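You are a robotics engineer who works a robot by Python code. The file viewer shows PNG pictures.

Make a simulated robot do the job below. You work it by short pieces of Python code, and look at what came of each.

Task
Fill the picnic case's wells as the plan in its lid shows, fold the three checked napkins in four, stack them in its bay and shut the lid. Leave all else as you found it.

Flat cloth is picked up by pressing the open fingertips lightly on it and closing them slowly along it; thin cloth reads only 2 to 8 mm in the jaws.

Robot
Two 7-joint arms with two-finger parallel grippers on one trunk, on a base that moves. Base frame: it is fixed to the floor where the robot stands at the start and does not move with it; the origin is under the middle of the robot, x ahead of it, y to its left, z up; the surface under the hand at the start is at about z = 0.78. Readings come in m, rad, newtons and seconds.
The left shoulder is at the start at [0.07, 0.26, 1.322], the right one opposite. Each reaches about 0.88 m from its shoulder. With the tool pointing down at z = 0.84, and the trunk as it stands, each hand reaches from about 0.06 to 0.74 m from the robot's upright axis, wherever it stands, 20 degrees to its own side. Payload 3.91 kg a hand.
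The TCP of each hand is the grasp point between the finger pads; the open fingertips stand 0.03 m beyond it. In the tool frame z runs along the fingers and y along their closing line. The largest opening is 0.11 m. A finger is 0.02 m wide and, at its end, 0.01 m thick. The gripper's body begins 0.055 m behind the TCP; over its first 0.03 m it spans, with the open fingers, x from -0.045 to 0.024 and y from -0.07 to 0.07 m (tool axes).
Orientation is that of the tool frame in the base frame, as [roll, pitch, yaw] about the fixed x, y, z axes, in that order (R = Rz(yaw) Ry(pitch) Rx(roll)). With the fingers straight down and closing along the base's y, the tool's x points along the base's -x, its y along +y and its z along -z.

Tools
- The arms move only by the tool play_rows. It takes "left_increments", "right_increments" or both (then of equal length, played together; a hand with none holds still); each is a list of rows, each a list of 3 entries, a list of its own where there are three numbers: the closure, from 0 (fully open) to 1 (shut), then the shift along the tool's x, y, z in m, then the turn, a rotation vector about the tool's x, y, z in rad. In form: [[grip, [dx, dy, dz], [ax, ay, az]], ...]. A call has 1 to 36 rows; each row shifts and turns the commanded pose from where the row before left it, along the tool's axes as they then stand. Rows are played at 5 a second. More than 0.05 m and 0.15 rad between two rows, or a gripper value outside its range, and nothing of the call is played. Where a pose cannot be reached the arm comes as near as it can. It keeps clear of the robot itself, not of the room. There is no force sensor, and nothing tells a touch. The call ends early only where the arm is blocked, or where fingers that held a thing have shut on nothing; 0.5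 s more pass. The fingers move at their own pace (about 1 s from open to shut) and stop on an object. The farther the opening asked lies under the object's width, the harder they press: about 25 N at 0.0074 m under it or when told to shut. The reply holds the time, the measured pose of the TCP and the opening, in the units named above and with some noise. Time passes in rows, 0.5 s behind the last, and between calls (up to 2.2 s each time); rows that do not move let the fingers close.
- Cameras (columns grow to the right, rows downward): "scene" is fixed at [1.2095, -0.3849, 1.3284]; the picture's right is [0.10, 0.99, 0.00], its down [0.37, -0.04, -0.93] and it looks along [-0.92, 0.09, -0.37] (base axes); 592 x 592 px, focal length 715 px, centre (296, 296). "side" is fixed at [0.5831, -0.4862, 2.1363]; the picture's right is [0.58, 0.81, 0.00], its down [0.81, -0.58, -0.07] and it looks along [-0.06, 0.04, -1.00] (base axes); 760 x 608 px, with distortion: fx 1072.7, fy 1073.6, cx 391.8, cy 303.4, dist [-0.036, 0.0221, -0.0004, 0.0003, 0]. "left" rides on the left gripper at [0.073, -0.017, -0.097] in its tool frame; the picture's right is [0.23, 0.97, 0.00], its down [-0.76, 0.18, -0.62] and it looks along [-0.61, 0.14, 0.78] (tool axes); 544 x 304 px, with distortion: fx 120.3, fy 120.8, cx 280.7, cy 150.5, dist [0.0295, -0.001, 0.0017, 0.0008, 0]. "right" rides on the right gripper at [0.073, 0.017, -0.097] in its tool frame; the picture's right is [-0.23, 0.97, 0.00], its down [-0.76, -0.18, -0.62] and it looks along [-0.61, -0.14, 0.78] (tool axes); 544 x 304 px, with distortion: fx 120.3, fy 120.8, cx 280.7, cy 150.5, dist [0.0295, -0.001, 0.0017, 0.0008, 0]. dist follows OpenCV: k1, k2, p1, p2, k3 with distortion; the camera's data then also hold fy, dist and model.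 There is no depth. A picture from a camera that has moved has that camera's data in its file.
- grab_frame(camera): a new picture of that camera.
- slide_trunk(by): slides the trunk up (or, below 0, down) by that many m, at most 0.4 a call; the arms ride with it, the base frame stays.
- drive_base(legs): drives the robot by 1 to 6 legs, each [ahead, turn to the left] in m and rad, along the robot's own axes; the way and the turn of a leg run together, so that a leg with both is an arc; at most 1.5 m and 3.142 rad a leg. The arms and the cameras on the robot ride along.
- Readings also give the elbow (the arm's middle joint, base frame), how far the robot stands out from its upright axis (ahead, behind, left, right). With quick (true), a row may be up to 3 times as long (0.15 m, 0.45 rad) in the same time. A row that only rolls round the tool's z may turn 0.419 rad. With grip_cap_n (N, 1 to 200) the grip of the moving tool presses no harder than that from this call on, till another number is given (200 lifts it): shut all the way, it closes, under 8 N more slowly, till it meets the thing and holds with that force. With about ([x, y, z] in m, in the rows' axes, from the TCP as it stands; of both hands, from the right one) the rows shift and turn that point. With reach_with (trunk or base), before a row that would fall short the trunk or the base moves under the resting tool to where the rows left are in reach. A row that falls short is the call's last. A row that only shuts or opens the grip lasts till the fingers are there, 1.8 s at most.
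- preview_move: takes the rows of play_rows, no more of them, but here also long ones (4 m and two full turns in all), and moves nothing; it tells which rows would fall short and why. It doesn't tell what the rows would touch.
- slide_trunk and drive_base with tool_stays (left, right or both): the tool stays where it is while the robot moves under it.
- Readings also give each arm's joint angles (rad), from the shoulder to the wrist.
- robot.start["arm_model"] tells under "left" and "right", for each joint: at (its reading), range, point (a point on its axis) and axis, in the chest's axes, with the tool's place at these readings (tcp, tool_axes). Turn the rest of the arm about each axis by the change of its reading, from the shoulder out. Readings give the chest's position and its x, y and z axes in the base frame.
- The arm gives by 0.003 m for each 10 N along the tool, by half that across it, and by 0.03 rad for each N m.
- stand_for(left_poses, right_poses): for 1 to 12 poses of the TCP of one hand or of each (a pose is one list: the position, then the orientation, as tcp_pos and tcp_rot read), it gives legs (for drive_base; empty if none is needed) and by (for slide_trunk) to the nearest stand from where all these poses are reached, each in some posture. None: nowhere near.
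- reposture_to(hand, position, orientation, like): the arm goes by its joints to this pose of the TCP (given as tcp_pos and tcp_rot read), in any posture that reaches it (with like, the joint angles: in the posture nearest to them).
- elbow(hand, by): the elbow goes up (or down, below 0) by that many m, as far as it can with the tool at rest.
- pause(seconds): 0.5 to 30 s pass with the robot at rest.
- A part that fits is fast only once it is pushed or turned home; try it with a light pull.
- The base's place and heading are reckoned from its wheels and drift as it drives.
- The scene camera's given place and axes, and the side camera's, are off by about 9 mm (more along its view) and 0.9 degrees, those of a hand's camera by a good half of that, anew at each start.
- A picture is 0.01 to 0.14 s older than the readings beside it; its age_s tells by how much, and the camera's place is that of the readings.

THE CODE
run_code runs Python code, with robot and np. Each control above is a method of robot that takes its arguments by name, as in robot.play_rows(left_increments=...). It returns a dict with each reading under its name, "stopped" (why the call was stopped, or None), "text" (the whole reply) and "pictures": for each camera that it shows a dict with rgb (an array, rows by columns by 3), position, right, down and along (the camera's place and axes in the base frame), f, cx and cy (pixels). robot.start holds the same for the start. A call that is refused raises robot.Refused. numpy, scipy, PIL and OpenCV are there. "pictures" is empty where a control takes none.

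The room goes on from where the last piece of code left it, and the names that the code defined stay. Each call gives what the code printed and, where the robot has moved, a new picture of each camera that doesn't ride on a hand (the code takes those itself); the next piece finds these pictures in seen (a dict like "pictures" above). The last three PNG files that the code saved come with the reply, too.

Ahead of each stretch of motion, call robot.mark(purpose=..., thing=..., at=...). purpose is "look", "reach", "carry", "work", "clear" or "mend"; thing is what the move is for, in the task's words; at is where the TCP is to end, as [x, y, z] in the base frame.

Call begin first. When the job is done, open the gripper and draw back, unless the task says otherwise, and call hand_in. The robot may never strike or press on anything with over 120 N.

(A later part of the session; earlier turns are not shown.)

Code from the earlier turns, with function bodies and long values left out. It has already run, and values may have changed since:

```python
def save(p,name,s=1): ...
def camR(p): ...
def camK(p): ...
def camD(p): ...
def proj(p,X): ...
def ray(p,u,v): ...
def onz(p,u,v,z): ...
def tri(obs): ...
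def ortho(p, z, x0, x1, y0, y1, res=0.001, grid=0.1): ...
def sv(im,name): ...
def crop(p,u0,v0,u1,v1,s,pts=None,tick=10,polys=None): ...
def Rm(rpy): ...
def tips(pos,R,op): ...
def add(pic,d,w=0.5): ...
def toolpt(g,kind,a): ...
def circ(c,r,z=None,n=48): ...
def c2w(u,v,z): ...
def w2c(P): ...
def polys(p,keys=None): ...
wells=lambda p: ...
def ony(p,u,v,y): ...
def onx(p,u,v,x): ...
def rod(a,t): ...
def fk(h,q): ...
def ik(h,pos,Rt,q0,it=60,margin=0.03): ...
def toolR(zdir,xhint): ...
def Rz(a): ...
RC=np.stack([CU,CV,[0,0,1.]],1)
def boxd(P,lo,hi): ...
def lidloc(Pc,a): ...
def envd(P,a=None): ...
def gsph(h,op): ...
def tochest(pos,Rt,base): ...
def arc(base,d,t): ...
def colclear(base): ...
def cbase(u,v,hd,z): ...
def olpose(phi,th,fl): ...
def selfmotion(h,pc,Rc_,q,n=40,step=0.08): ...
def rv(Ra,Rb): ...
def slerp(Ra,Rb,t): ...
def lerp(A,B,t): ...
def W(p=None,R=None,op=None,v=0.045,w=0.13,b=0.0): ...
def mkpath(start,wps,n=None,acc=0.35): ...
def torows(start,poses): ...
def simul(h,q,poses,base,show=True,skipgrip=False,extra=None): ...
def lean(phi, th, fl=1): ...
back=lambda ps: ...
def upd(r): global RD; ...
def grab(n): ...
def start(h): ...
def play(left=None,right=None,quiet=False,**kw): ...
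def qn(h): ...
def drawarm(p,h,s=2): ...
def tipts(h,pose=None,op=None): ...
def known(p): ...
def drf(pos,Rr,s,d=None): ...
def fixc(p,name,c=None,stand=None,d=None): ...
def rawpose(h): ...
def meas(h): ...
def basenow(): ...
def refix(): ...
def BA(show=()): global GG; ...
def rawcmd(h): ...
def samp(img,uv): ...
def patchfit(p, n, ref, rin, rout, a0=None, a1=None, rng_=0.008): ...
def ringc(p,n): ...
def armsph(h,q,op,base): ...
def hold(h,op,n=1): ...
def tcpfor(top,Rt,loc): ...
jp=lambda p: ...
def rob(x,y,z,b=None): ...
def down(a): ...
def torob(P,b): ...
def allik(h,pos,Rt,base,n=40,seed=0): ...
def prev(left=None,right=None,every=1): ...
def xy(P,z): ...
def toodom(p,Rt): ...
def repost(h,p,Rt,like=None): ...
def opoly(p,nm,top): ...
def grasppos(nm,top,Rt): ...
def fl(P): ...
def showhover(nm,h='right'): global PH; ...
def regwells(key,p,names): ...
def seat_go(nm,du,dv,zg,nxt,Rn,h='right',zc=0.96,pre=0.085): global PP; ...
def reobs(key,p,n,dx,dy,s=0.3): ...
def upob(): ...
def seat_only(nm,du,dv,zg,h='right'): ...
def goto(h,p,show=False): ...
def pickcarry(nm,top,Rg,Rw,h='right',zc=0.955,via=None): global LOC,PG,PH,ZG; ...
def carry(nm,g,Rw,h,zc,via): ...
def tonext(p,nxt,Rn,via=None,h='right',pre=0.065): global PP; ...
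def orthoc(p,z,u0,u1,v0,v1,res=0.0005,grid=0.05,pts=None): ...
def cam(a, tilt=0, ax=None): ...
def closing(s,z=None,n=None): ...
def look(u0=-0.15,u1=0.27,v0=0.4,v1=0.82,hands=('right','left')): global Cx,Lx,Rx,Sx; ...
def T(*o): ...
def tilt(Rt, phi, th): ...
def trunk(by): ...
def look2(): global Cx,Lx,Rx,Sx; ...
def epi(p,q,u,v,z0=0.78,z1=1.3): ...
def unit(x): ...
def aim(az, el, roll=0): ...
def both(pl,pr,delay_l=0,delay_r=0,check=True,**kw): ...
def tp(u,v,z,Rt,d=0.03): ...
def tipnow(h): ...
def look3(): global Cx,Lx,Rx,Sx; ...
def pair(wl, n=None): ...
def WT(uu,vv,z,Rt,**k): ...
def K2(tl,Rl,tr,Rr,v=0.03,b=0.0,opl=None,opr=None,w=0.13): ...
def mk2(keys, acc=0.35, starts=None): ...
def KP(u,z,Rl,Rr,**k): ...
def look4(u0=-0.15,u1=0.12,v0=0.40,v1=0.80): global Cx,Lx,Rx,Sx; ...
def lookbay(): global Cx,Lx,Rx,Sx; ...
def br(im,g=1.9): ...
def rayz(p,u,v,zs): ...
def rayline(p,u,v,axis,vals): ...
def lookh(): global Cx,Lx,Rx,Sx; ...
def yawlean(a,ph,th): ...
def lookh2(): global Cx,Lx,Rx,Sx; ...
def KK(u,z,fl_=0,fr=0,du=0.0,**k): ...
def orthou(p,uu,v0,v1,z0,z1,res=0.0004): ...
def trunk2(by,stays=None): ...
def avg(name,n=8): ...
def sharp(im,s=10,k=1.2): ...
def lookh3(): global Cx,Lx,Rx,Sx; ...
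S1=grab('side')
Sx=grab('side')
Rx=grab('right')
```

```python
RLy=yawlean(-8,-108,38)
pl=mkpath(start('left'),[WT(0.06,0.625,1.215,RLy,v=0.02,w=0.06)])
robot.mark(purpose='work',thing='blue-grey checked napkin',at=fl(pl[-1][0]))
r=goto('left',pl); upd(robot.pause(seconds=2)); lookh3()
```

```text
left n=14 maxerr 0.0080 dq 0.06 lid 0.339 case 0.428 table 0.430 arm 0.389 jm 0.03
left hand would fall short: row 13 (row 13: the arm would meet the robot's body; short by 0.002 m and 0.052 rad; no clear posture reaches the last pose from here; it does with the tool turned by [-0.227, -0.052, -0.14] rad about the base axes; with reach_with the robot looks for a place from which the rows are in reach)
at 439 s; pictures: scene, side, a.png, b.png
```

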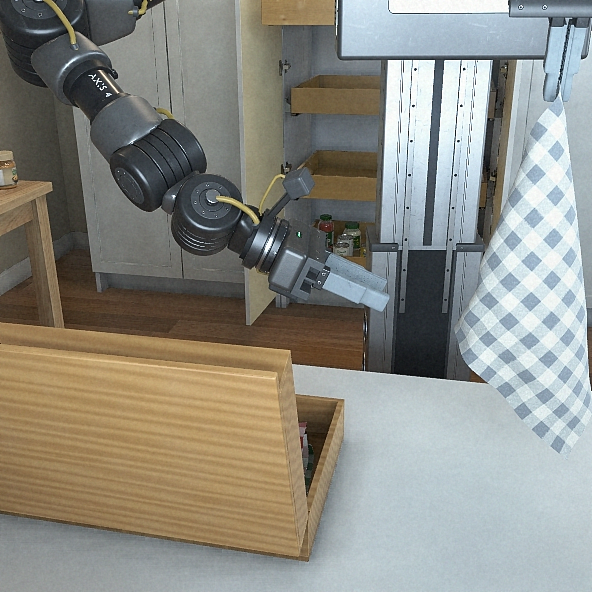

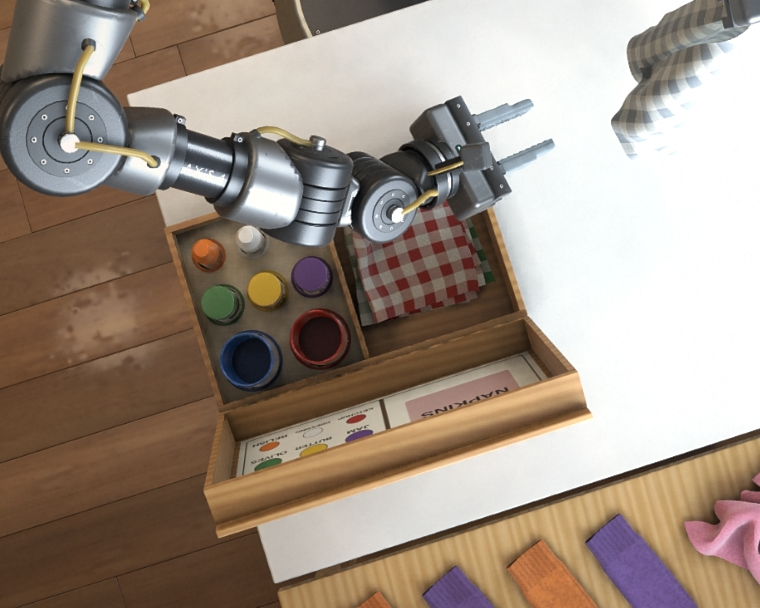

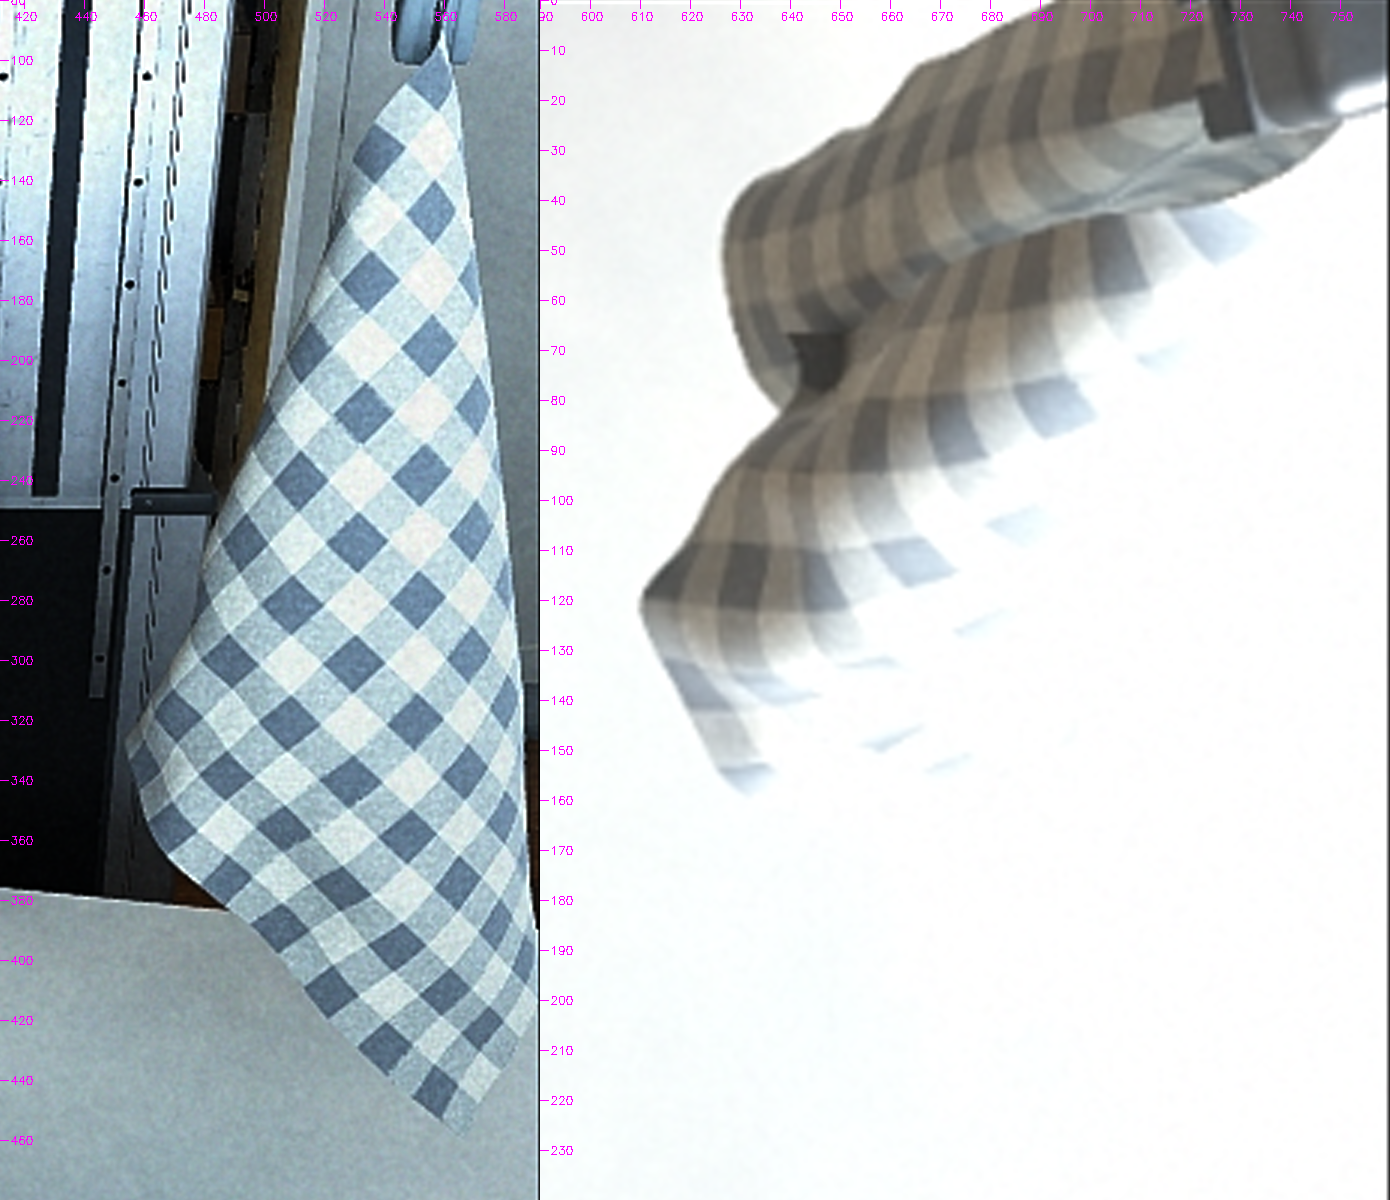

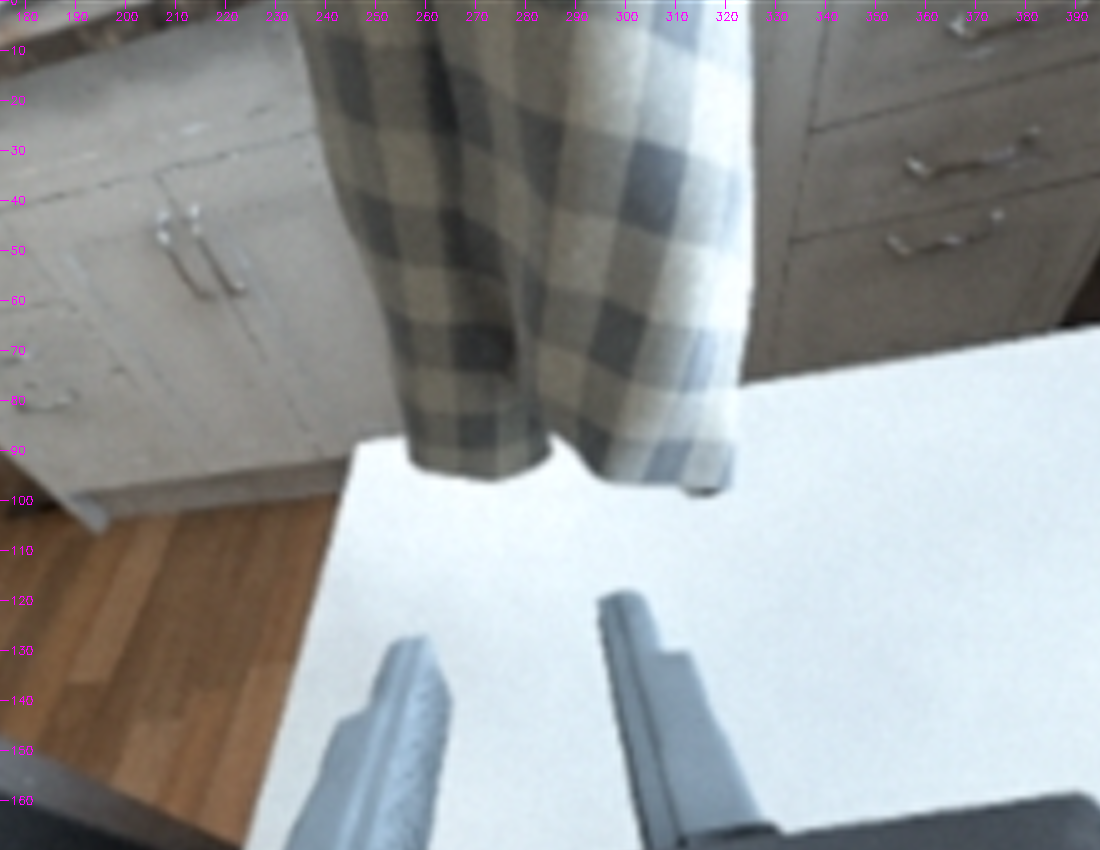

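```python
for a,ph,th,u_,v_,z_ in [(-10,-115,38,0.08,0.645,1.2),(-12,-120,37,0.09,0.65,1.2),(-20,-125,36,0.09,0.65,1.2)]:
    RLy=yawlean(a,ph,th)
    pl=mkpath(start('left'),[WT(u_,v_,z_,RLy,v=0.02,w=0.06)]); t=prev(left=pl); print(t[:100])
    if 'every' in t: break
robot.mark(purpose='work',thing='blue-grey checked napkin',at=fl(pl[-1][0]))
r=goto('left',pl); upd(robot.pause(seconds=2)); lookh3()
```

```text
every row is in reach
left n=15 maxerr 0.0002 dq 0.03 lid 0.329 case 0.417 table 0.414 arm 0.378 jm 0.04
left at [ 0.5311 -0.0381  1.2242] case [0.0733 0.6271 1.2242] err mm [ 0.7 -1.4  0.6] rot [-0.003 -0.003  0.001] op 0.0017 q [2.087, -0.356, -2.201, 1.681, -1.386, 0.23, -0.099] elbow [-0.06  0.65  1.58] chest z 1.4248
at 445 s; pictures: scene, side, a.png, b.png
```

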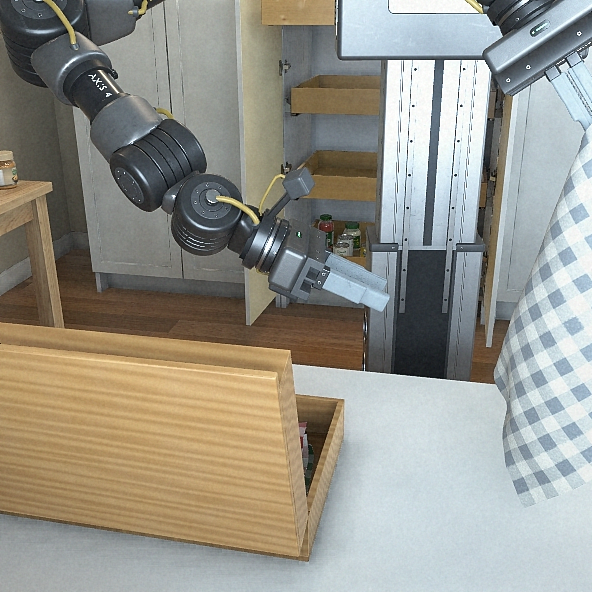

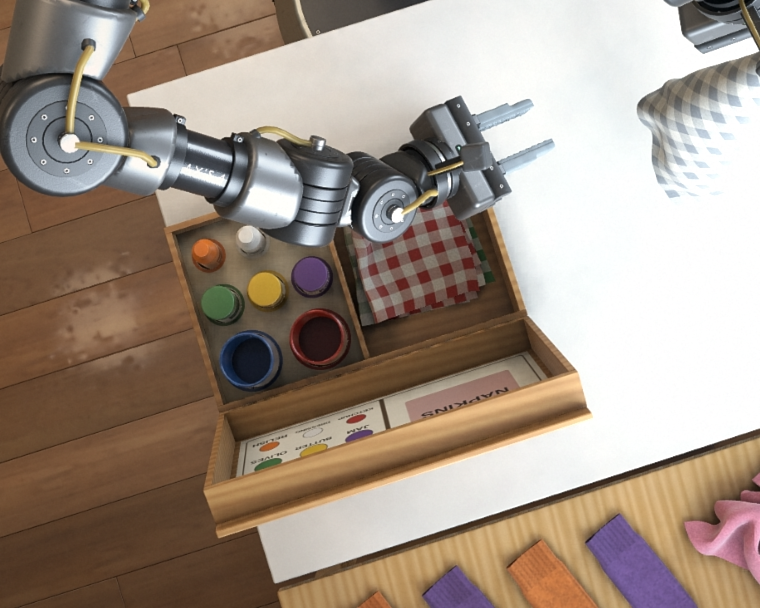

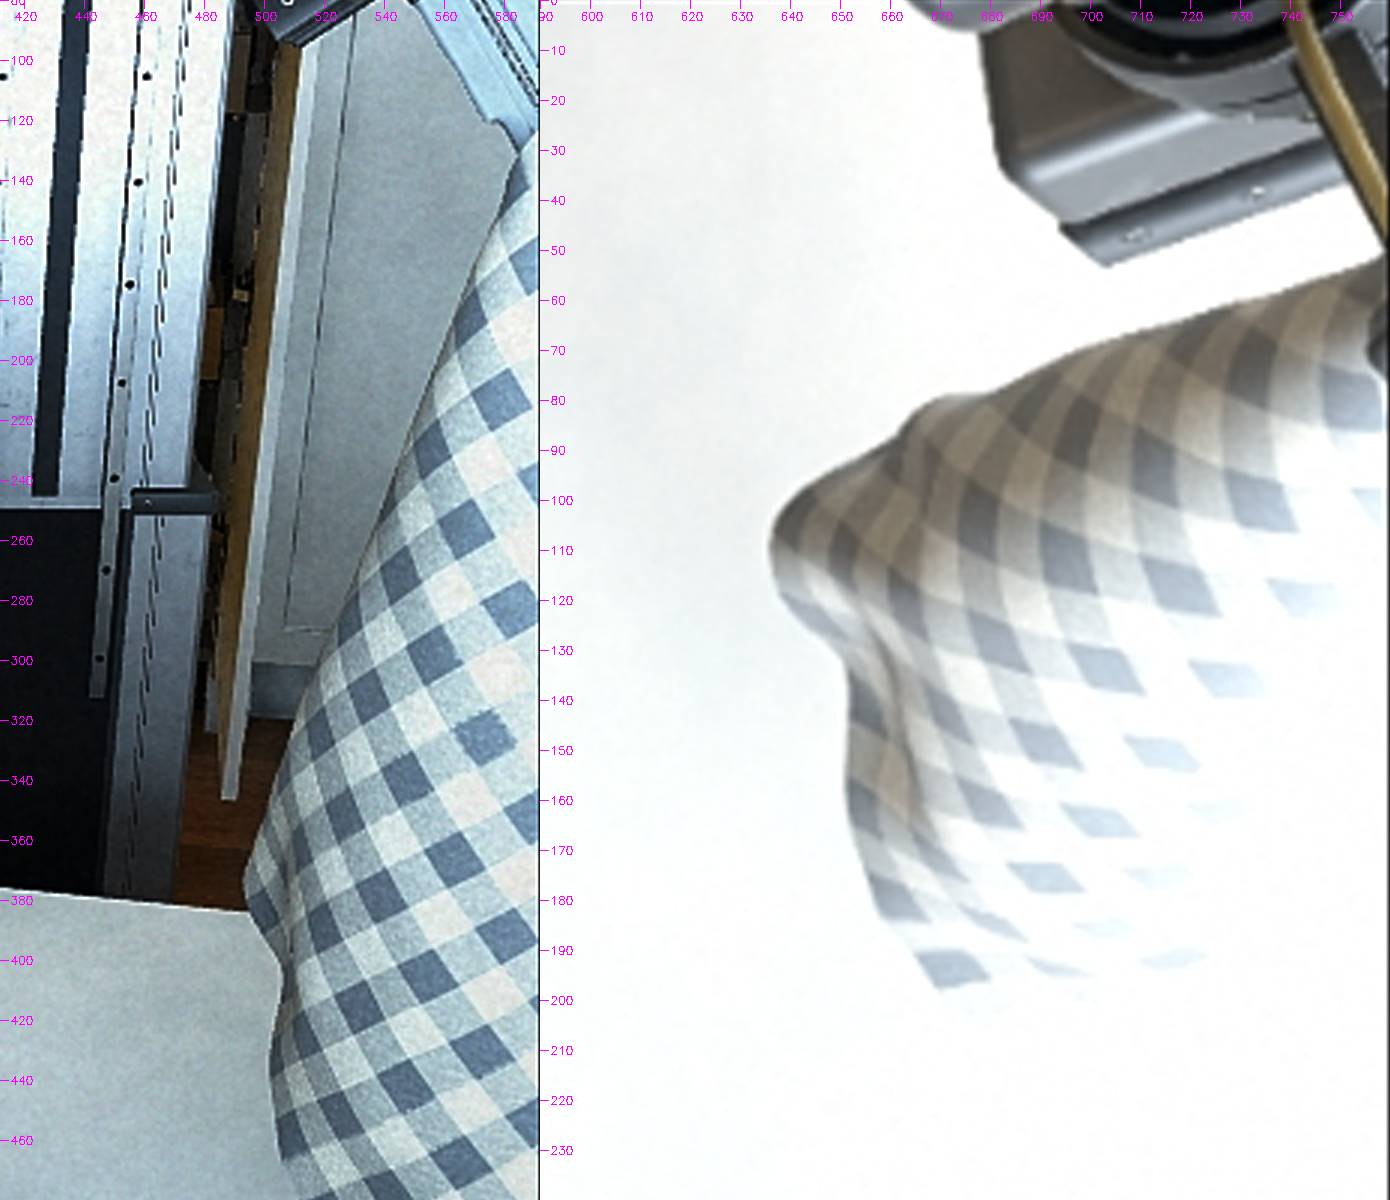

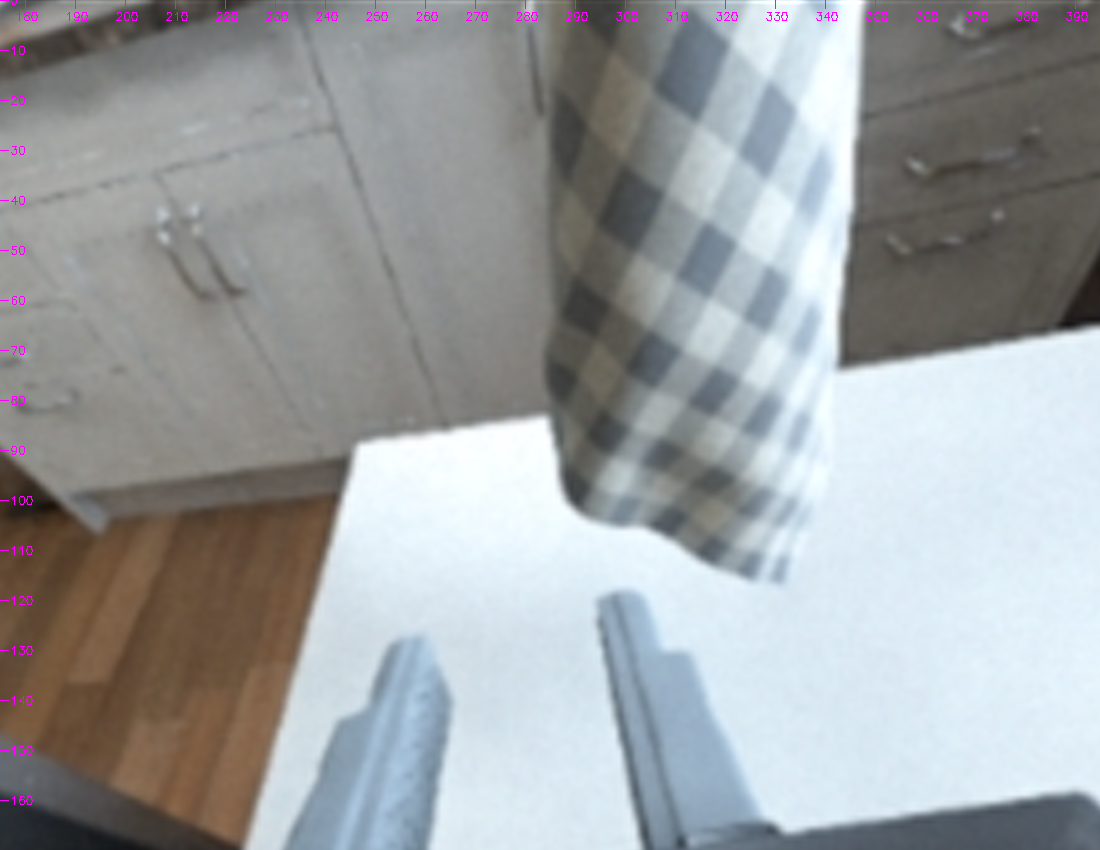

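```python
RLy=yawlean(85,20,8)
pl=mkpath(start('left'),[WT(0.02,0.615,1.225,RLy,v=0.012,w=0.075)])
robot.mark(purpose='work',thing='blue-grey checked napkin',at=fl(pl[-1][0]))
r=goto('left',pl); upd(robot.pause(seconds=2)); lookh3()
```

```text
left n=25 maxerr 0.0002 dq 0.08 lid 0.326 case 0.418 table 0.415 arm 0.377 jm 0.03
left at [ 0.4817 -0.0341  1.2554] case [0.0251 0.6156 1.2554] err mm [ 0.8 -1.2  0.7] rot [ 0.004 -0.003 -0.005] op 0.0017 q [2.011, 0.134, -1.887, 1.791, -1.189, 0.511, 1.395] elbow [-0.06  0.84  1.58] chest z 1.4242
at 453 s; pictures: scene, side, a.png, b.png
```

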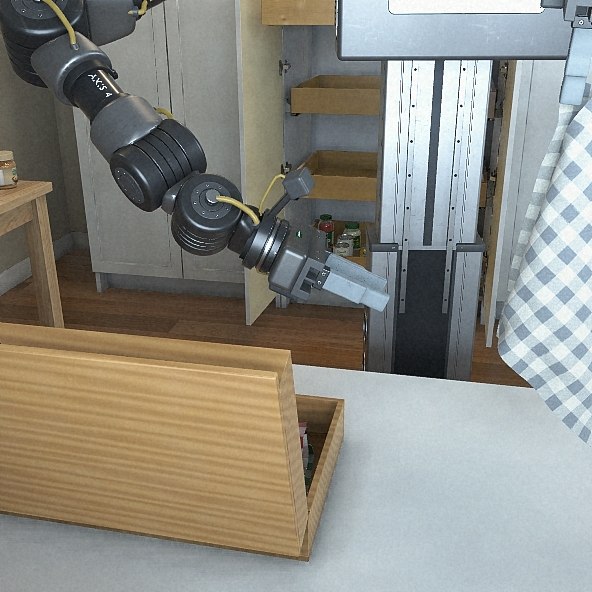

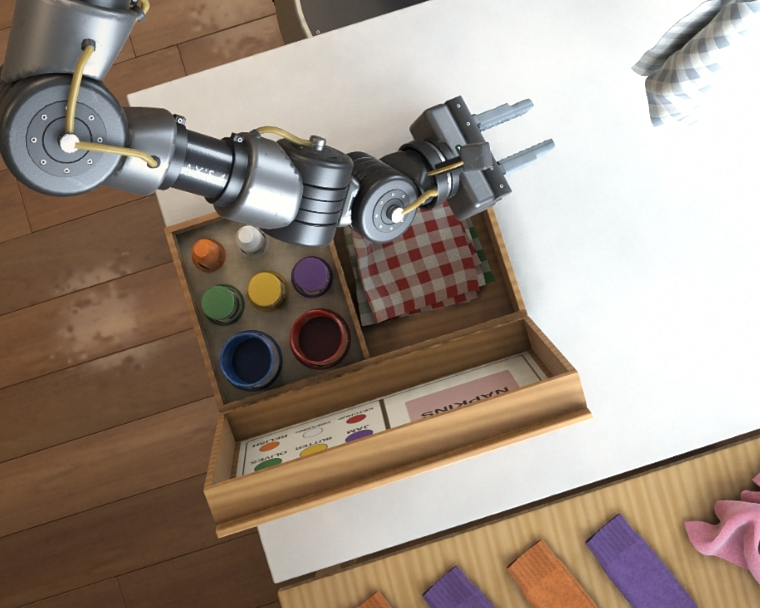

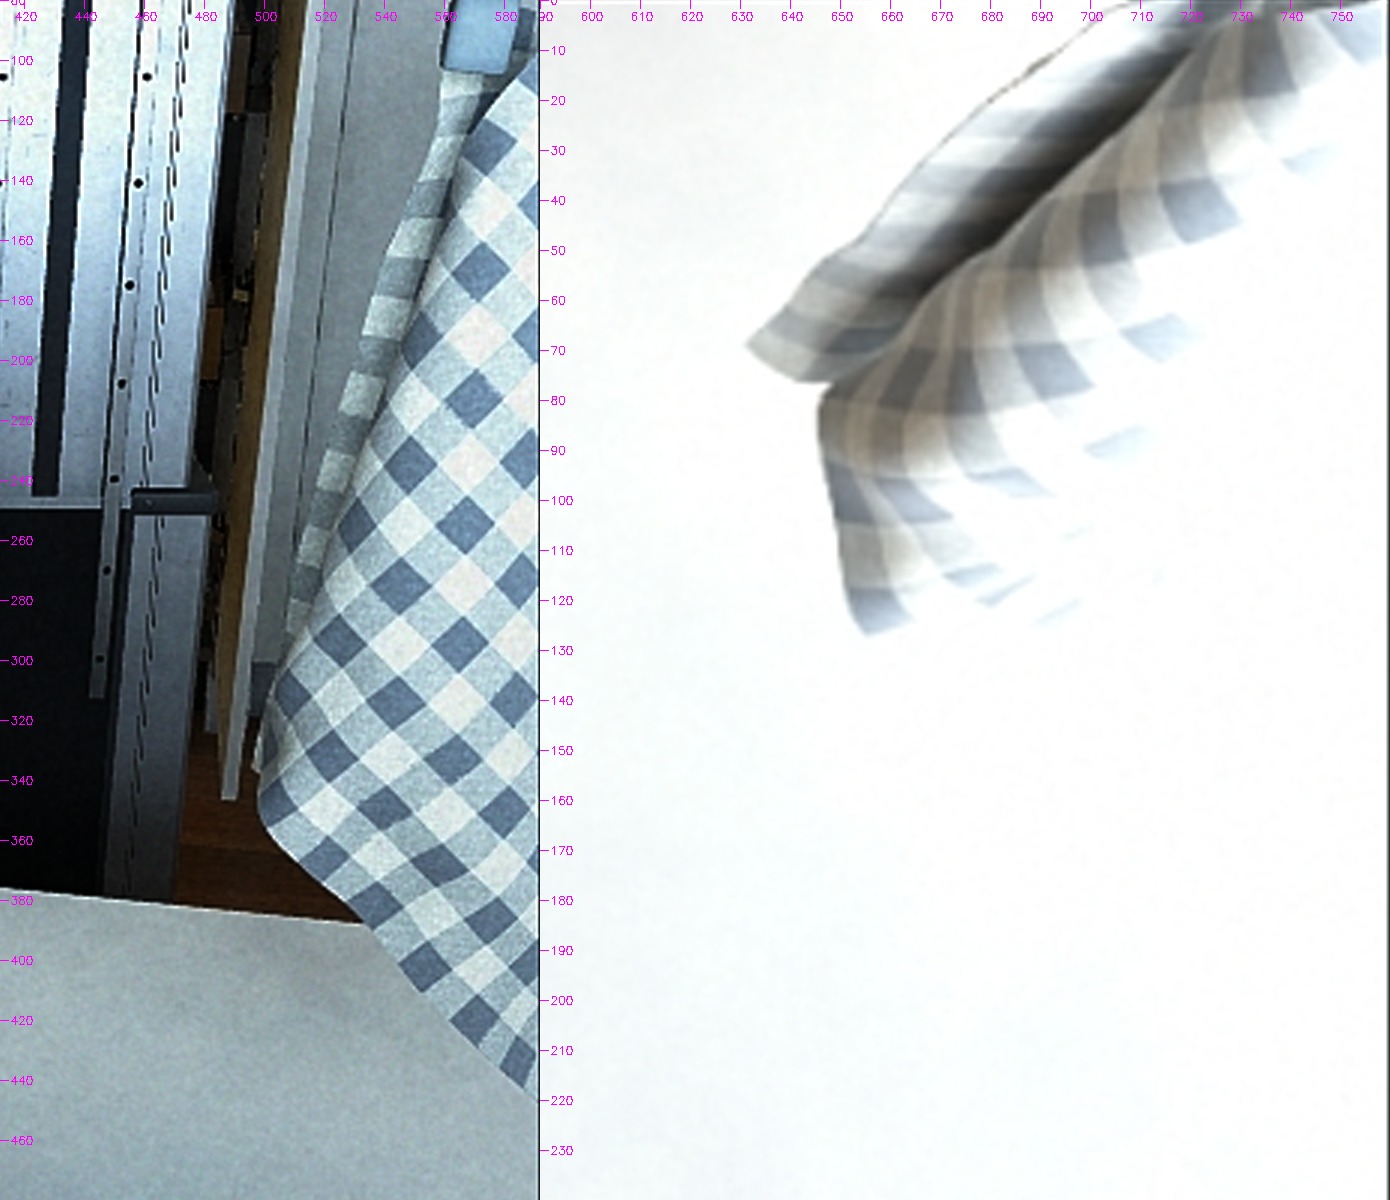

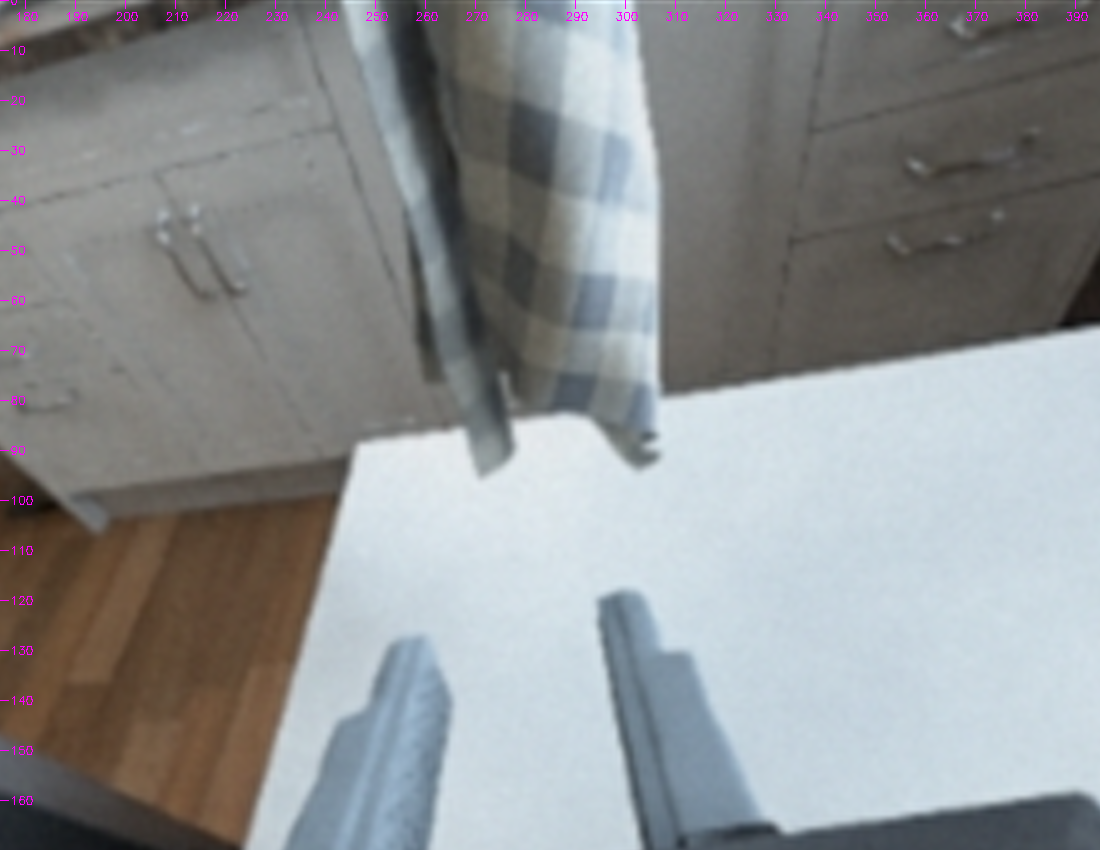

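```python
upd(robot.pause(seconds=1.5)); Sx=grab('side'); Rx=grab('right'); Cx=grab('scene')
sv(np.hstack([crop(Sx,615,35,675,100,12,tick=5),crop(Rx,250,55,295,104,16,tick=5)[:780]]),'a.png')
im=crop(Cx,480,280,530,370,9,tick=5); sv(np.clip(255*(im/255.)**1.8,0,255).astype(np.uint8),'b.png')
```

```text
at 455 s; pictures: scene, side, a.png, b.png
```

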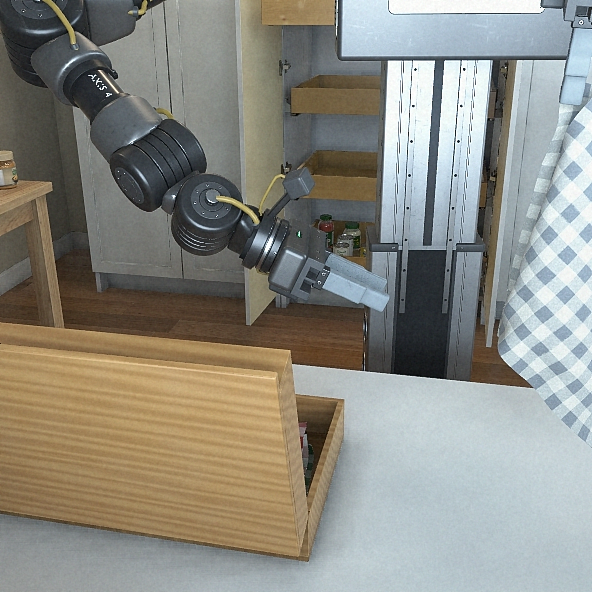

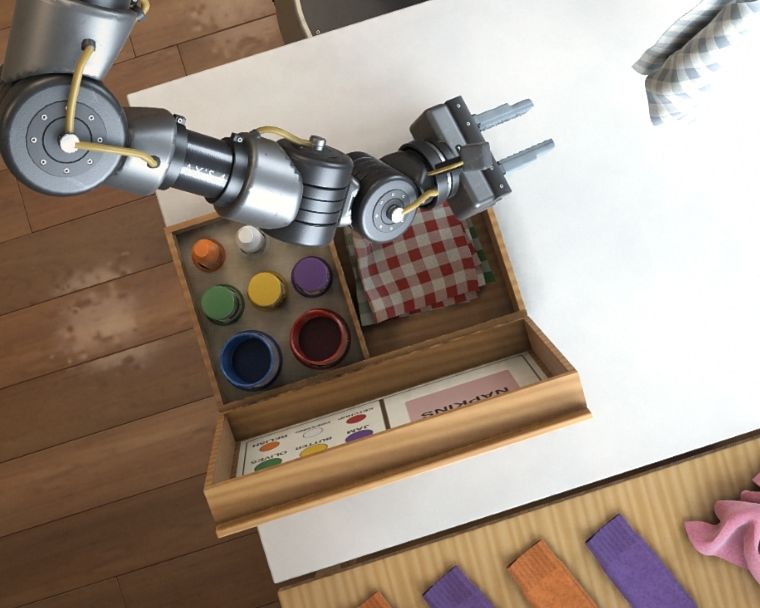

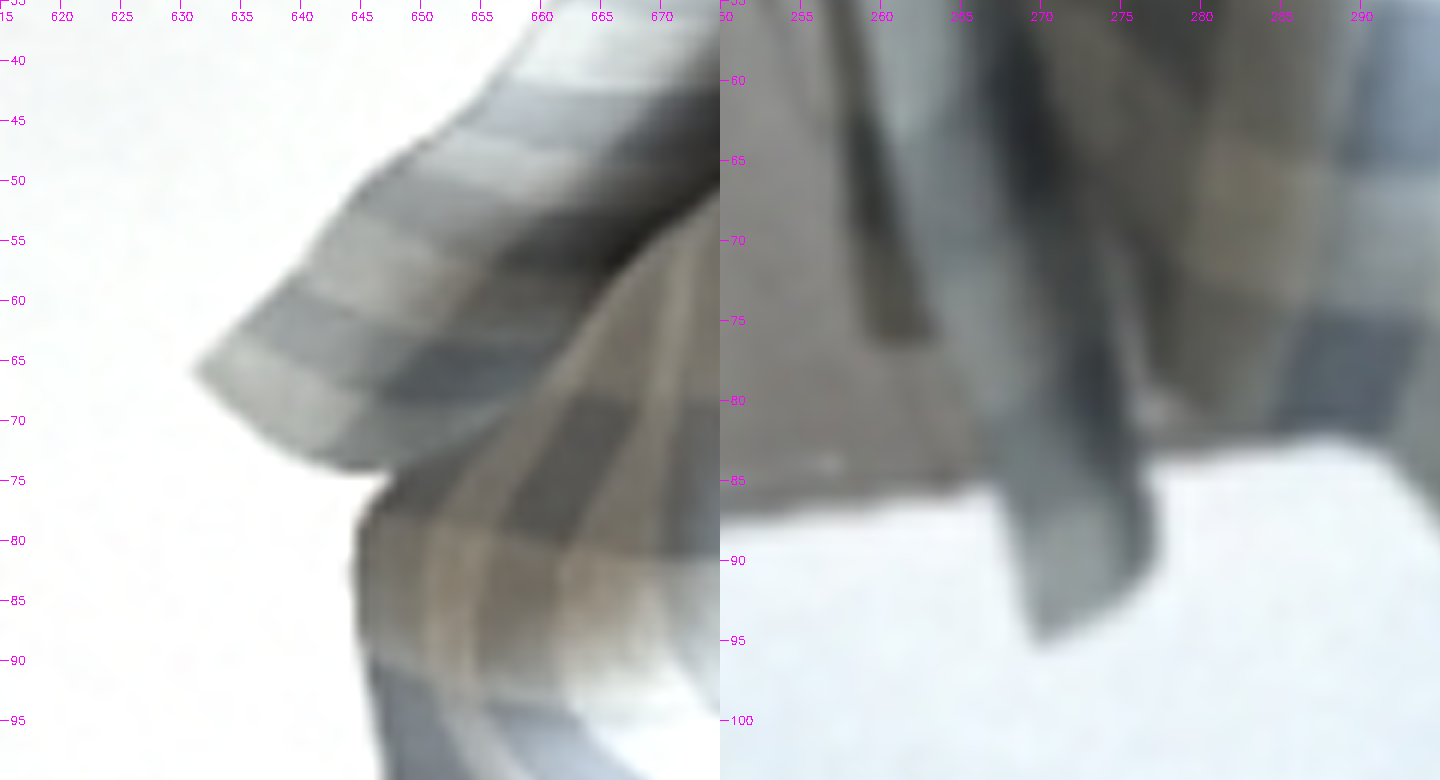

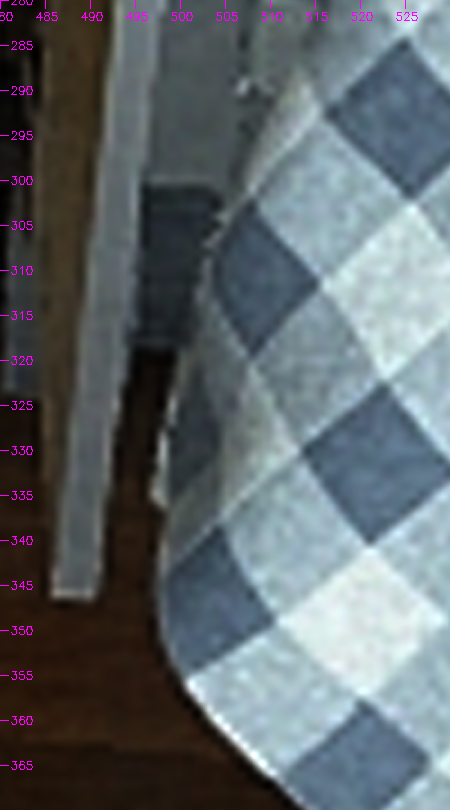

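```python
W0=w2c(T((Sx,631,66),(Rx,270,95.5))); T((Sx,631,66),(Cx,497,335.5))
W1=w2c(T((Sx,641,73),(Rx,276,92))); W11=w2c(T((Sx,645.5,68.5),(Rx,274,86))); Wv=w2c(T((Sx,635.5,61.5),(Rx,268.5,88))); W2v=w2c(T((Sx,640,57),(Rx,266,80))); W4v=w2c(T((Sx,649,47.5),(Rx,260.5,63)))
print('dark sheet'); T((Sx,645,79),(Rx,284,82)); T((Sx,645,90),(Rx,292,83)); T((Sx,645,90),(Cx,498,346))
print(np.round(unit(W1-W0),2),np.round(unit(W2v-W0),2),np.round(unit(np.cross(W1-W0,W2v-W0)),2))
for az in (40,55,70):
    RR5=aim(az,-5,0); dR=RC.T@RR5[:,2]; TR=W0+[0,0,0.008]+0.016*dR
    p=mkpath(start('right'),[WT(*(TR-0.08*dR),RR5,op=0.03,v=0.022,b=0.02),WT(*TR,RR5,v=0.014)])
    print(az,len(p),np.round(simul('right',qn('right'),p,basenow(),show=False),2),prev(right=p)[:200])
```

```text
[0.0063 0.5701 0.9539] [[0.2, 0.4], [-0.2, 0.0]]
[0.0056 0.5705 0.9531] [[0.1, -0.1], [-0.2, 0.0]]
[0.0181 0.5783 0.9541] [[0.5, 1.0], [-0.6, 0.1]]
[0.017  0.5809 0.9664] [[0.4, 0.7], [-0.4, 0.1]]
[0.0072 0.5717 0.9703] [[0.5, 0.9], [-0.6, 0.1]]
[0.0072 0.5732 0.9861] [[0.4, 0.7], [-0.5, 0.1]]
[0.0062 0.577  1.0137] [[0.4, 0.6], [-0.4, 0.1]]
dark sheet
[0.0354 0.573  0.9778] [[1.8, 5.1], [-3.1, 0.1]]
[0.0489 0.5685 0.9774] [[1.8, 6.9], [-4.2, -0.2]]
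[0.0371 0.573  0.9556] [[-2.2, 1.0], [2.3, -0.5]]
[0.82 0.57 0.01] [0.03 0.09 1.  ] [ 0.57 -0.82  0.06]
right n=16 maxerr 0.0002 dq 0.16 lid 0.159 case 0.128 table 0.139 arm 0.120 jm 0.13
40 16 [ 0.25  0.31 -1.56  1.6   0.98 -0.16 -2.77] every row is in reach
right n=14 maxerr 0.0002 dq 0.15 lid 0.160 case 0.115 table 0.139 arm 0.128 jm 0.32
55 14 [ 0.38  0.44 -1.62  1.63  0.74 -0.06 -2.62] every row is in reach
right n=13 maxerr 0.0002 dq 0.13 lid 0.159 case 0.101 table 0.139 arm 0.103 jm 0.48
70 13 [ 0.51  0.51 -1.66  1.6   0.51  0.11 -2.49] every row is in reach
at 456 s; pictures: scene, side
```

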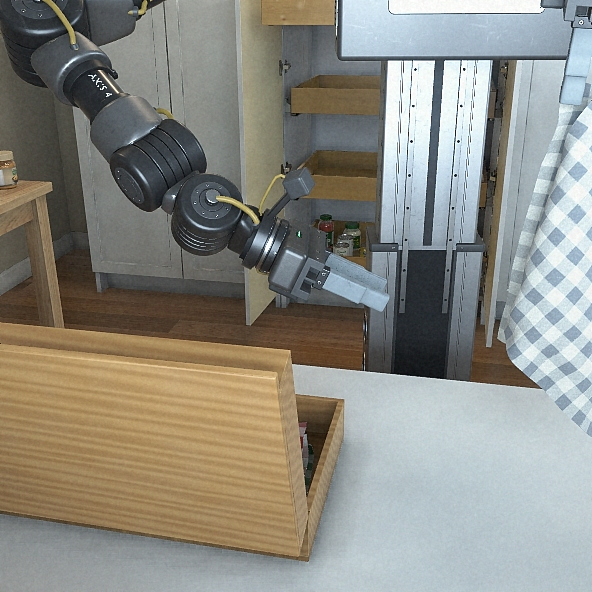

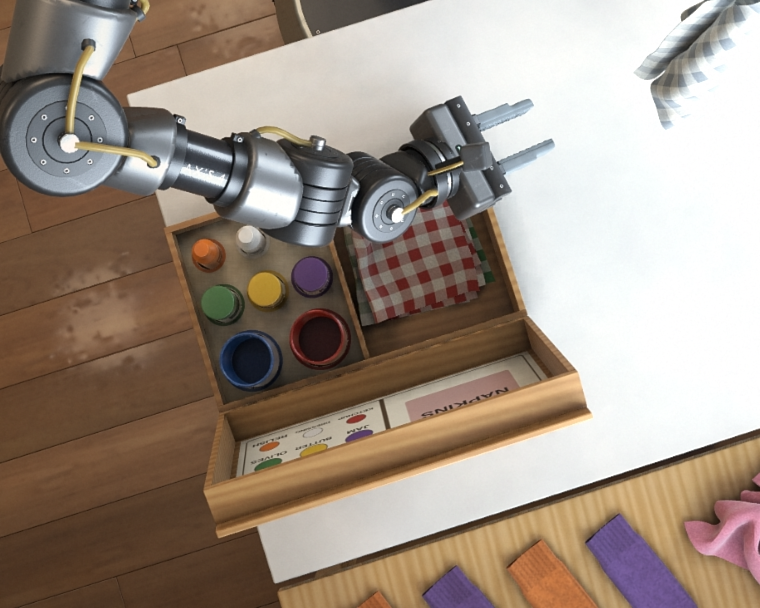

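```python
RR5=aim(47,-4,0); dR=RC.T@RR5[:,2]; TR=W0+[0,0,0.009]+0.017*dR
p=mkpath(start('right'),[WT(*(TR-0.085*dR),RR5,op=0.028,v=0.025,b=0.02),WT(*(TR-0.04*dR),RR5,v=0.018)])
robot.mark(purpose='reach',thing='blue-grey checked napkin',at=fl(tp(*TR,RR5)))
goto('right',p)
def lookc():
    global Sx,Cx,Rx
    Sx=grab('side'); Rx=grab('right'); Cx=grab('scene')
    sv(np.hstack([crop(Sx,595,20,695,120,8,tick=10),crop(Rx,235,60,325,160,8,tick=10),crop(Cx,460,290,530,390,8,tick=10)]),'a.png')
lookc()
```

```text
right n=12 maxerr 0.0002 dq 0.15 lid 0.159 case 0.121 table 0.142 arm 0.125 jm 0.22
right at [ 0.4021 -0.0967  0.9686] case [-0.0311  0.5313  0.9686] err mm [-1.4  0.3  2. ] rot [ 0.002  0.    -0.001] op 0.0273 q [0.251, 0.44, -1.613, 1.707, 0.915, -0.075, -2.752] elbow [-0.18  0.12  1.08] chest z 1.425
at 459 s; pictures: scene, side
```

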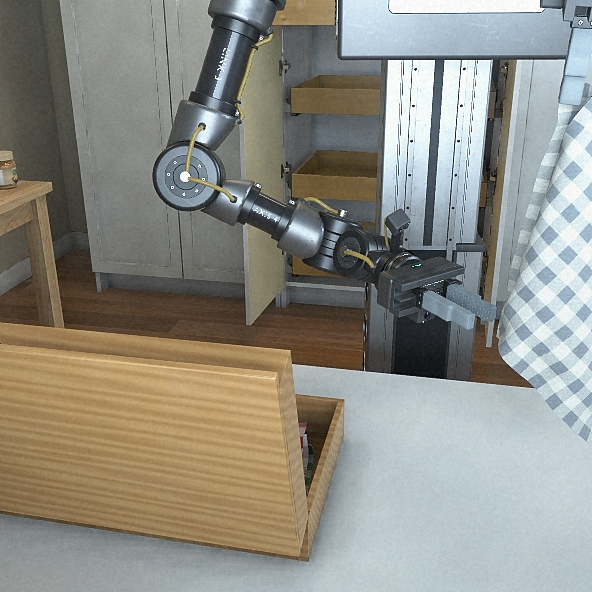

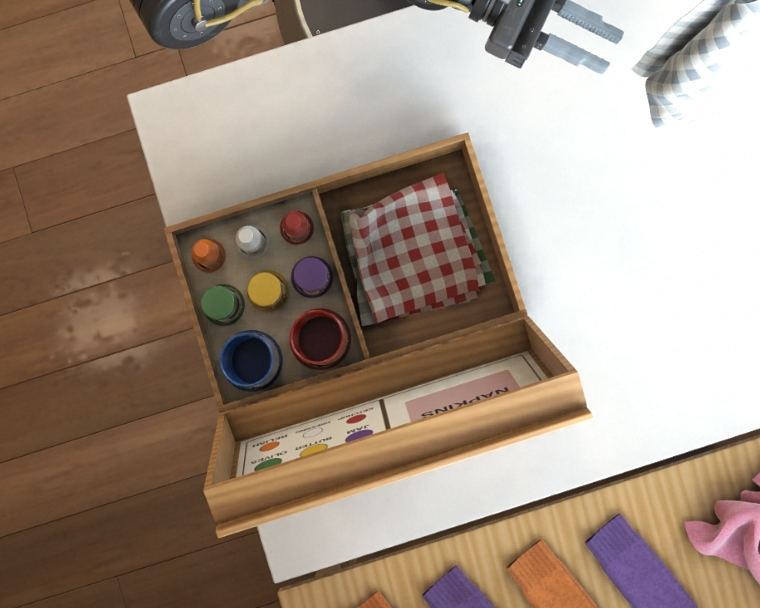

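```python
ims=[]
for i in range(4):
    Sx=grab('side'); Rx=grab('right'); Cx=grab('scene')
    ims.append(np.vstack([crop(Sx,595,25,675,105,5,tick=10),crop(Rx,240,70,320,150,5,tick=10)]))
    if i<3: upd(robot.pause(seconds=0.5))
sv(np.hstack(ims),'a.png')
```

```text
at 461 s; pictures: scene, side, a.png
```

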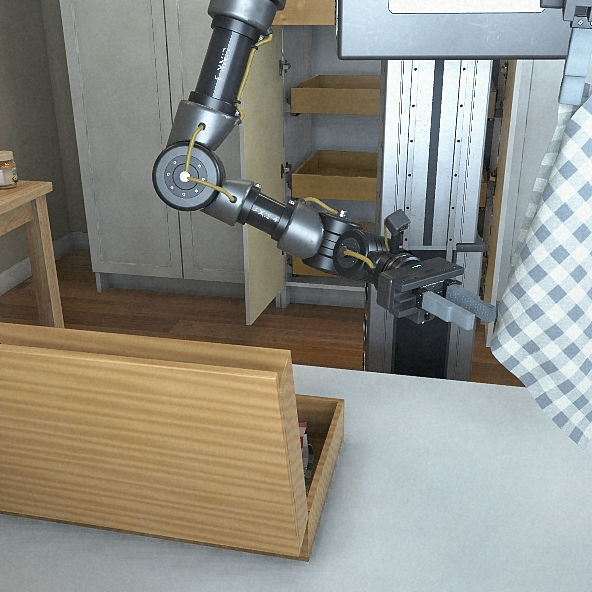

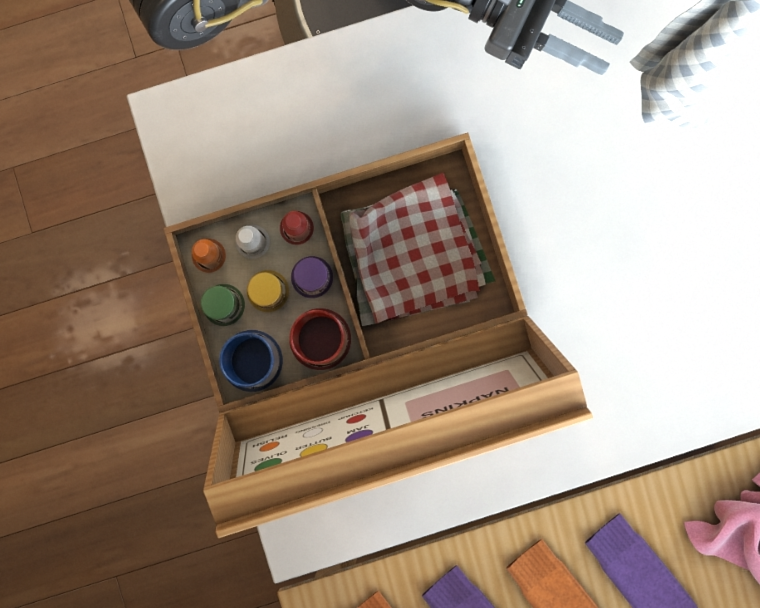

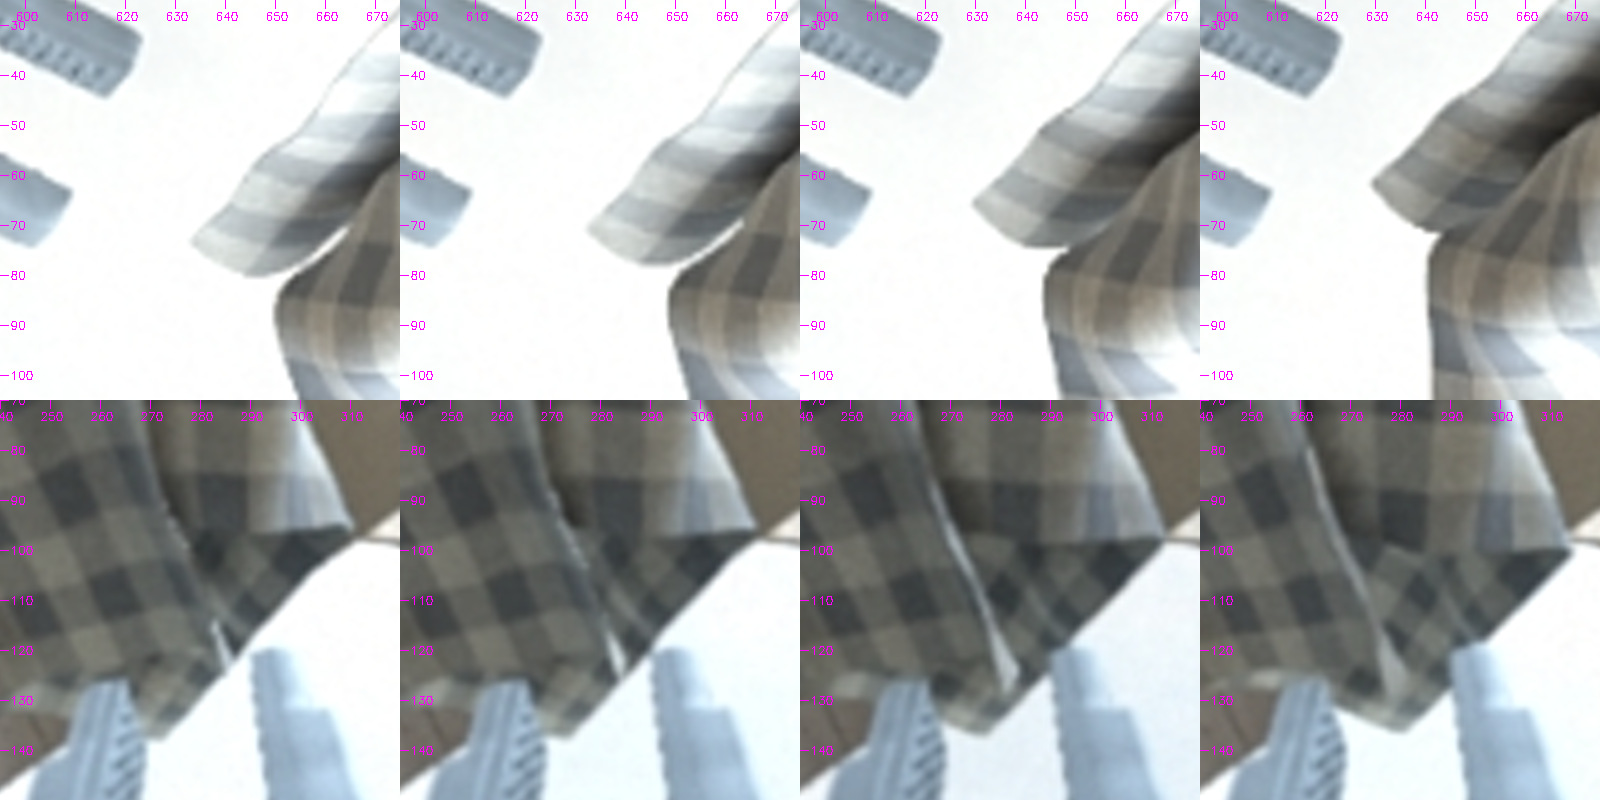

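```python
TR2=TR+0.002*dR+[0,0,-0.001]
p=mkpath(start('right'),[WT(*TR2,RR5,v=0.016)])
p+=[(p[-1][0],RR5,o) for o in (0.014,0.0,0.0)]
play(right=p)
Sx=grab('side'); Rx=grab('right'); Cx=grab('scene')
sv(np.hstack([crop(Sx,595,20,695,120,7,tick=10),crop(Rx,235,60,325,160,7,tick=10),crop(Cx,470,290,540,390,7,tick=10)]),'a.png')
```

```text
right at [ 0.4393 -0.0773  0.9647] case [-0.0018  0.5614  0.9647] err mm [-0.9 -0.5  2. ] rot [ 0.    -0.002  0.   ] op 0.0017 q [0.3, 0.368, -1.578, 1.609, 0.859, -0.099, -2.698] elbow [-0.17  0.15  1.08] chest z 1.425
at 464 s; pictures: scene, side, a.png
```

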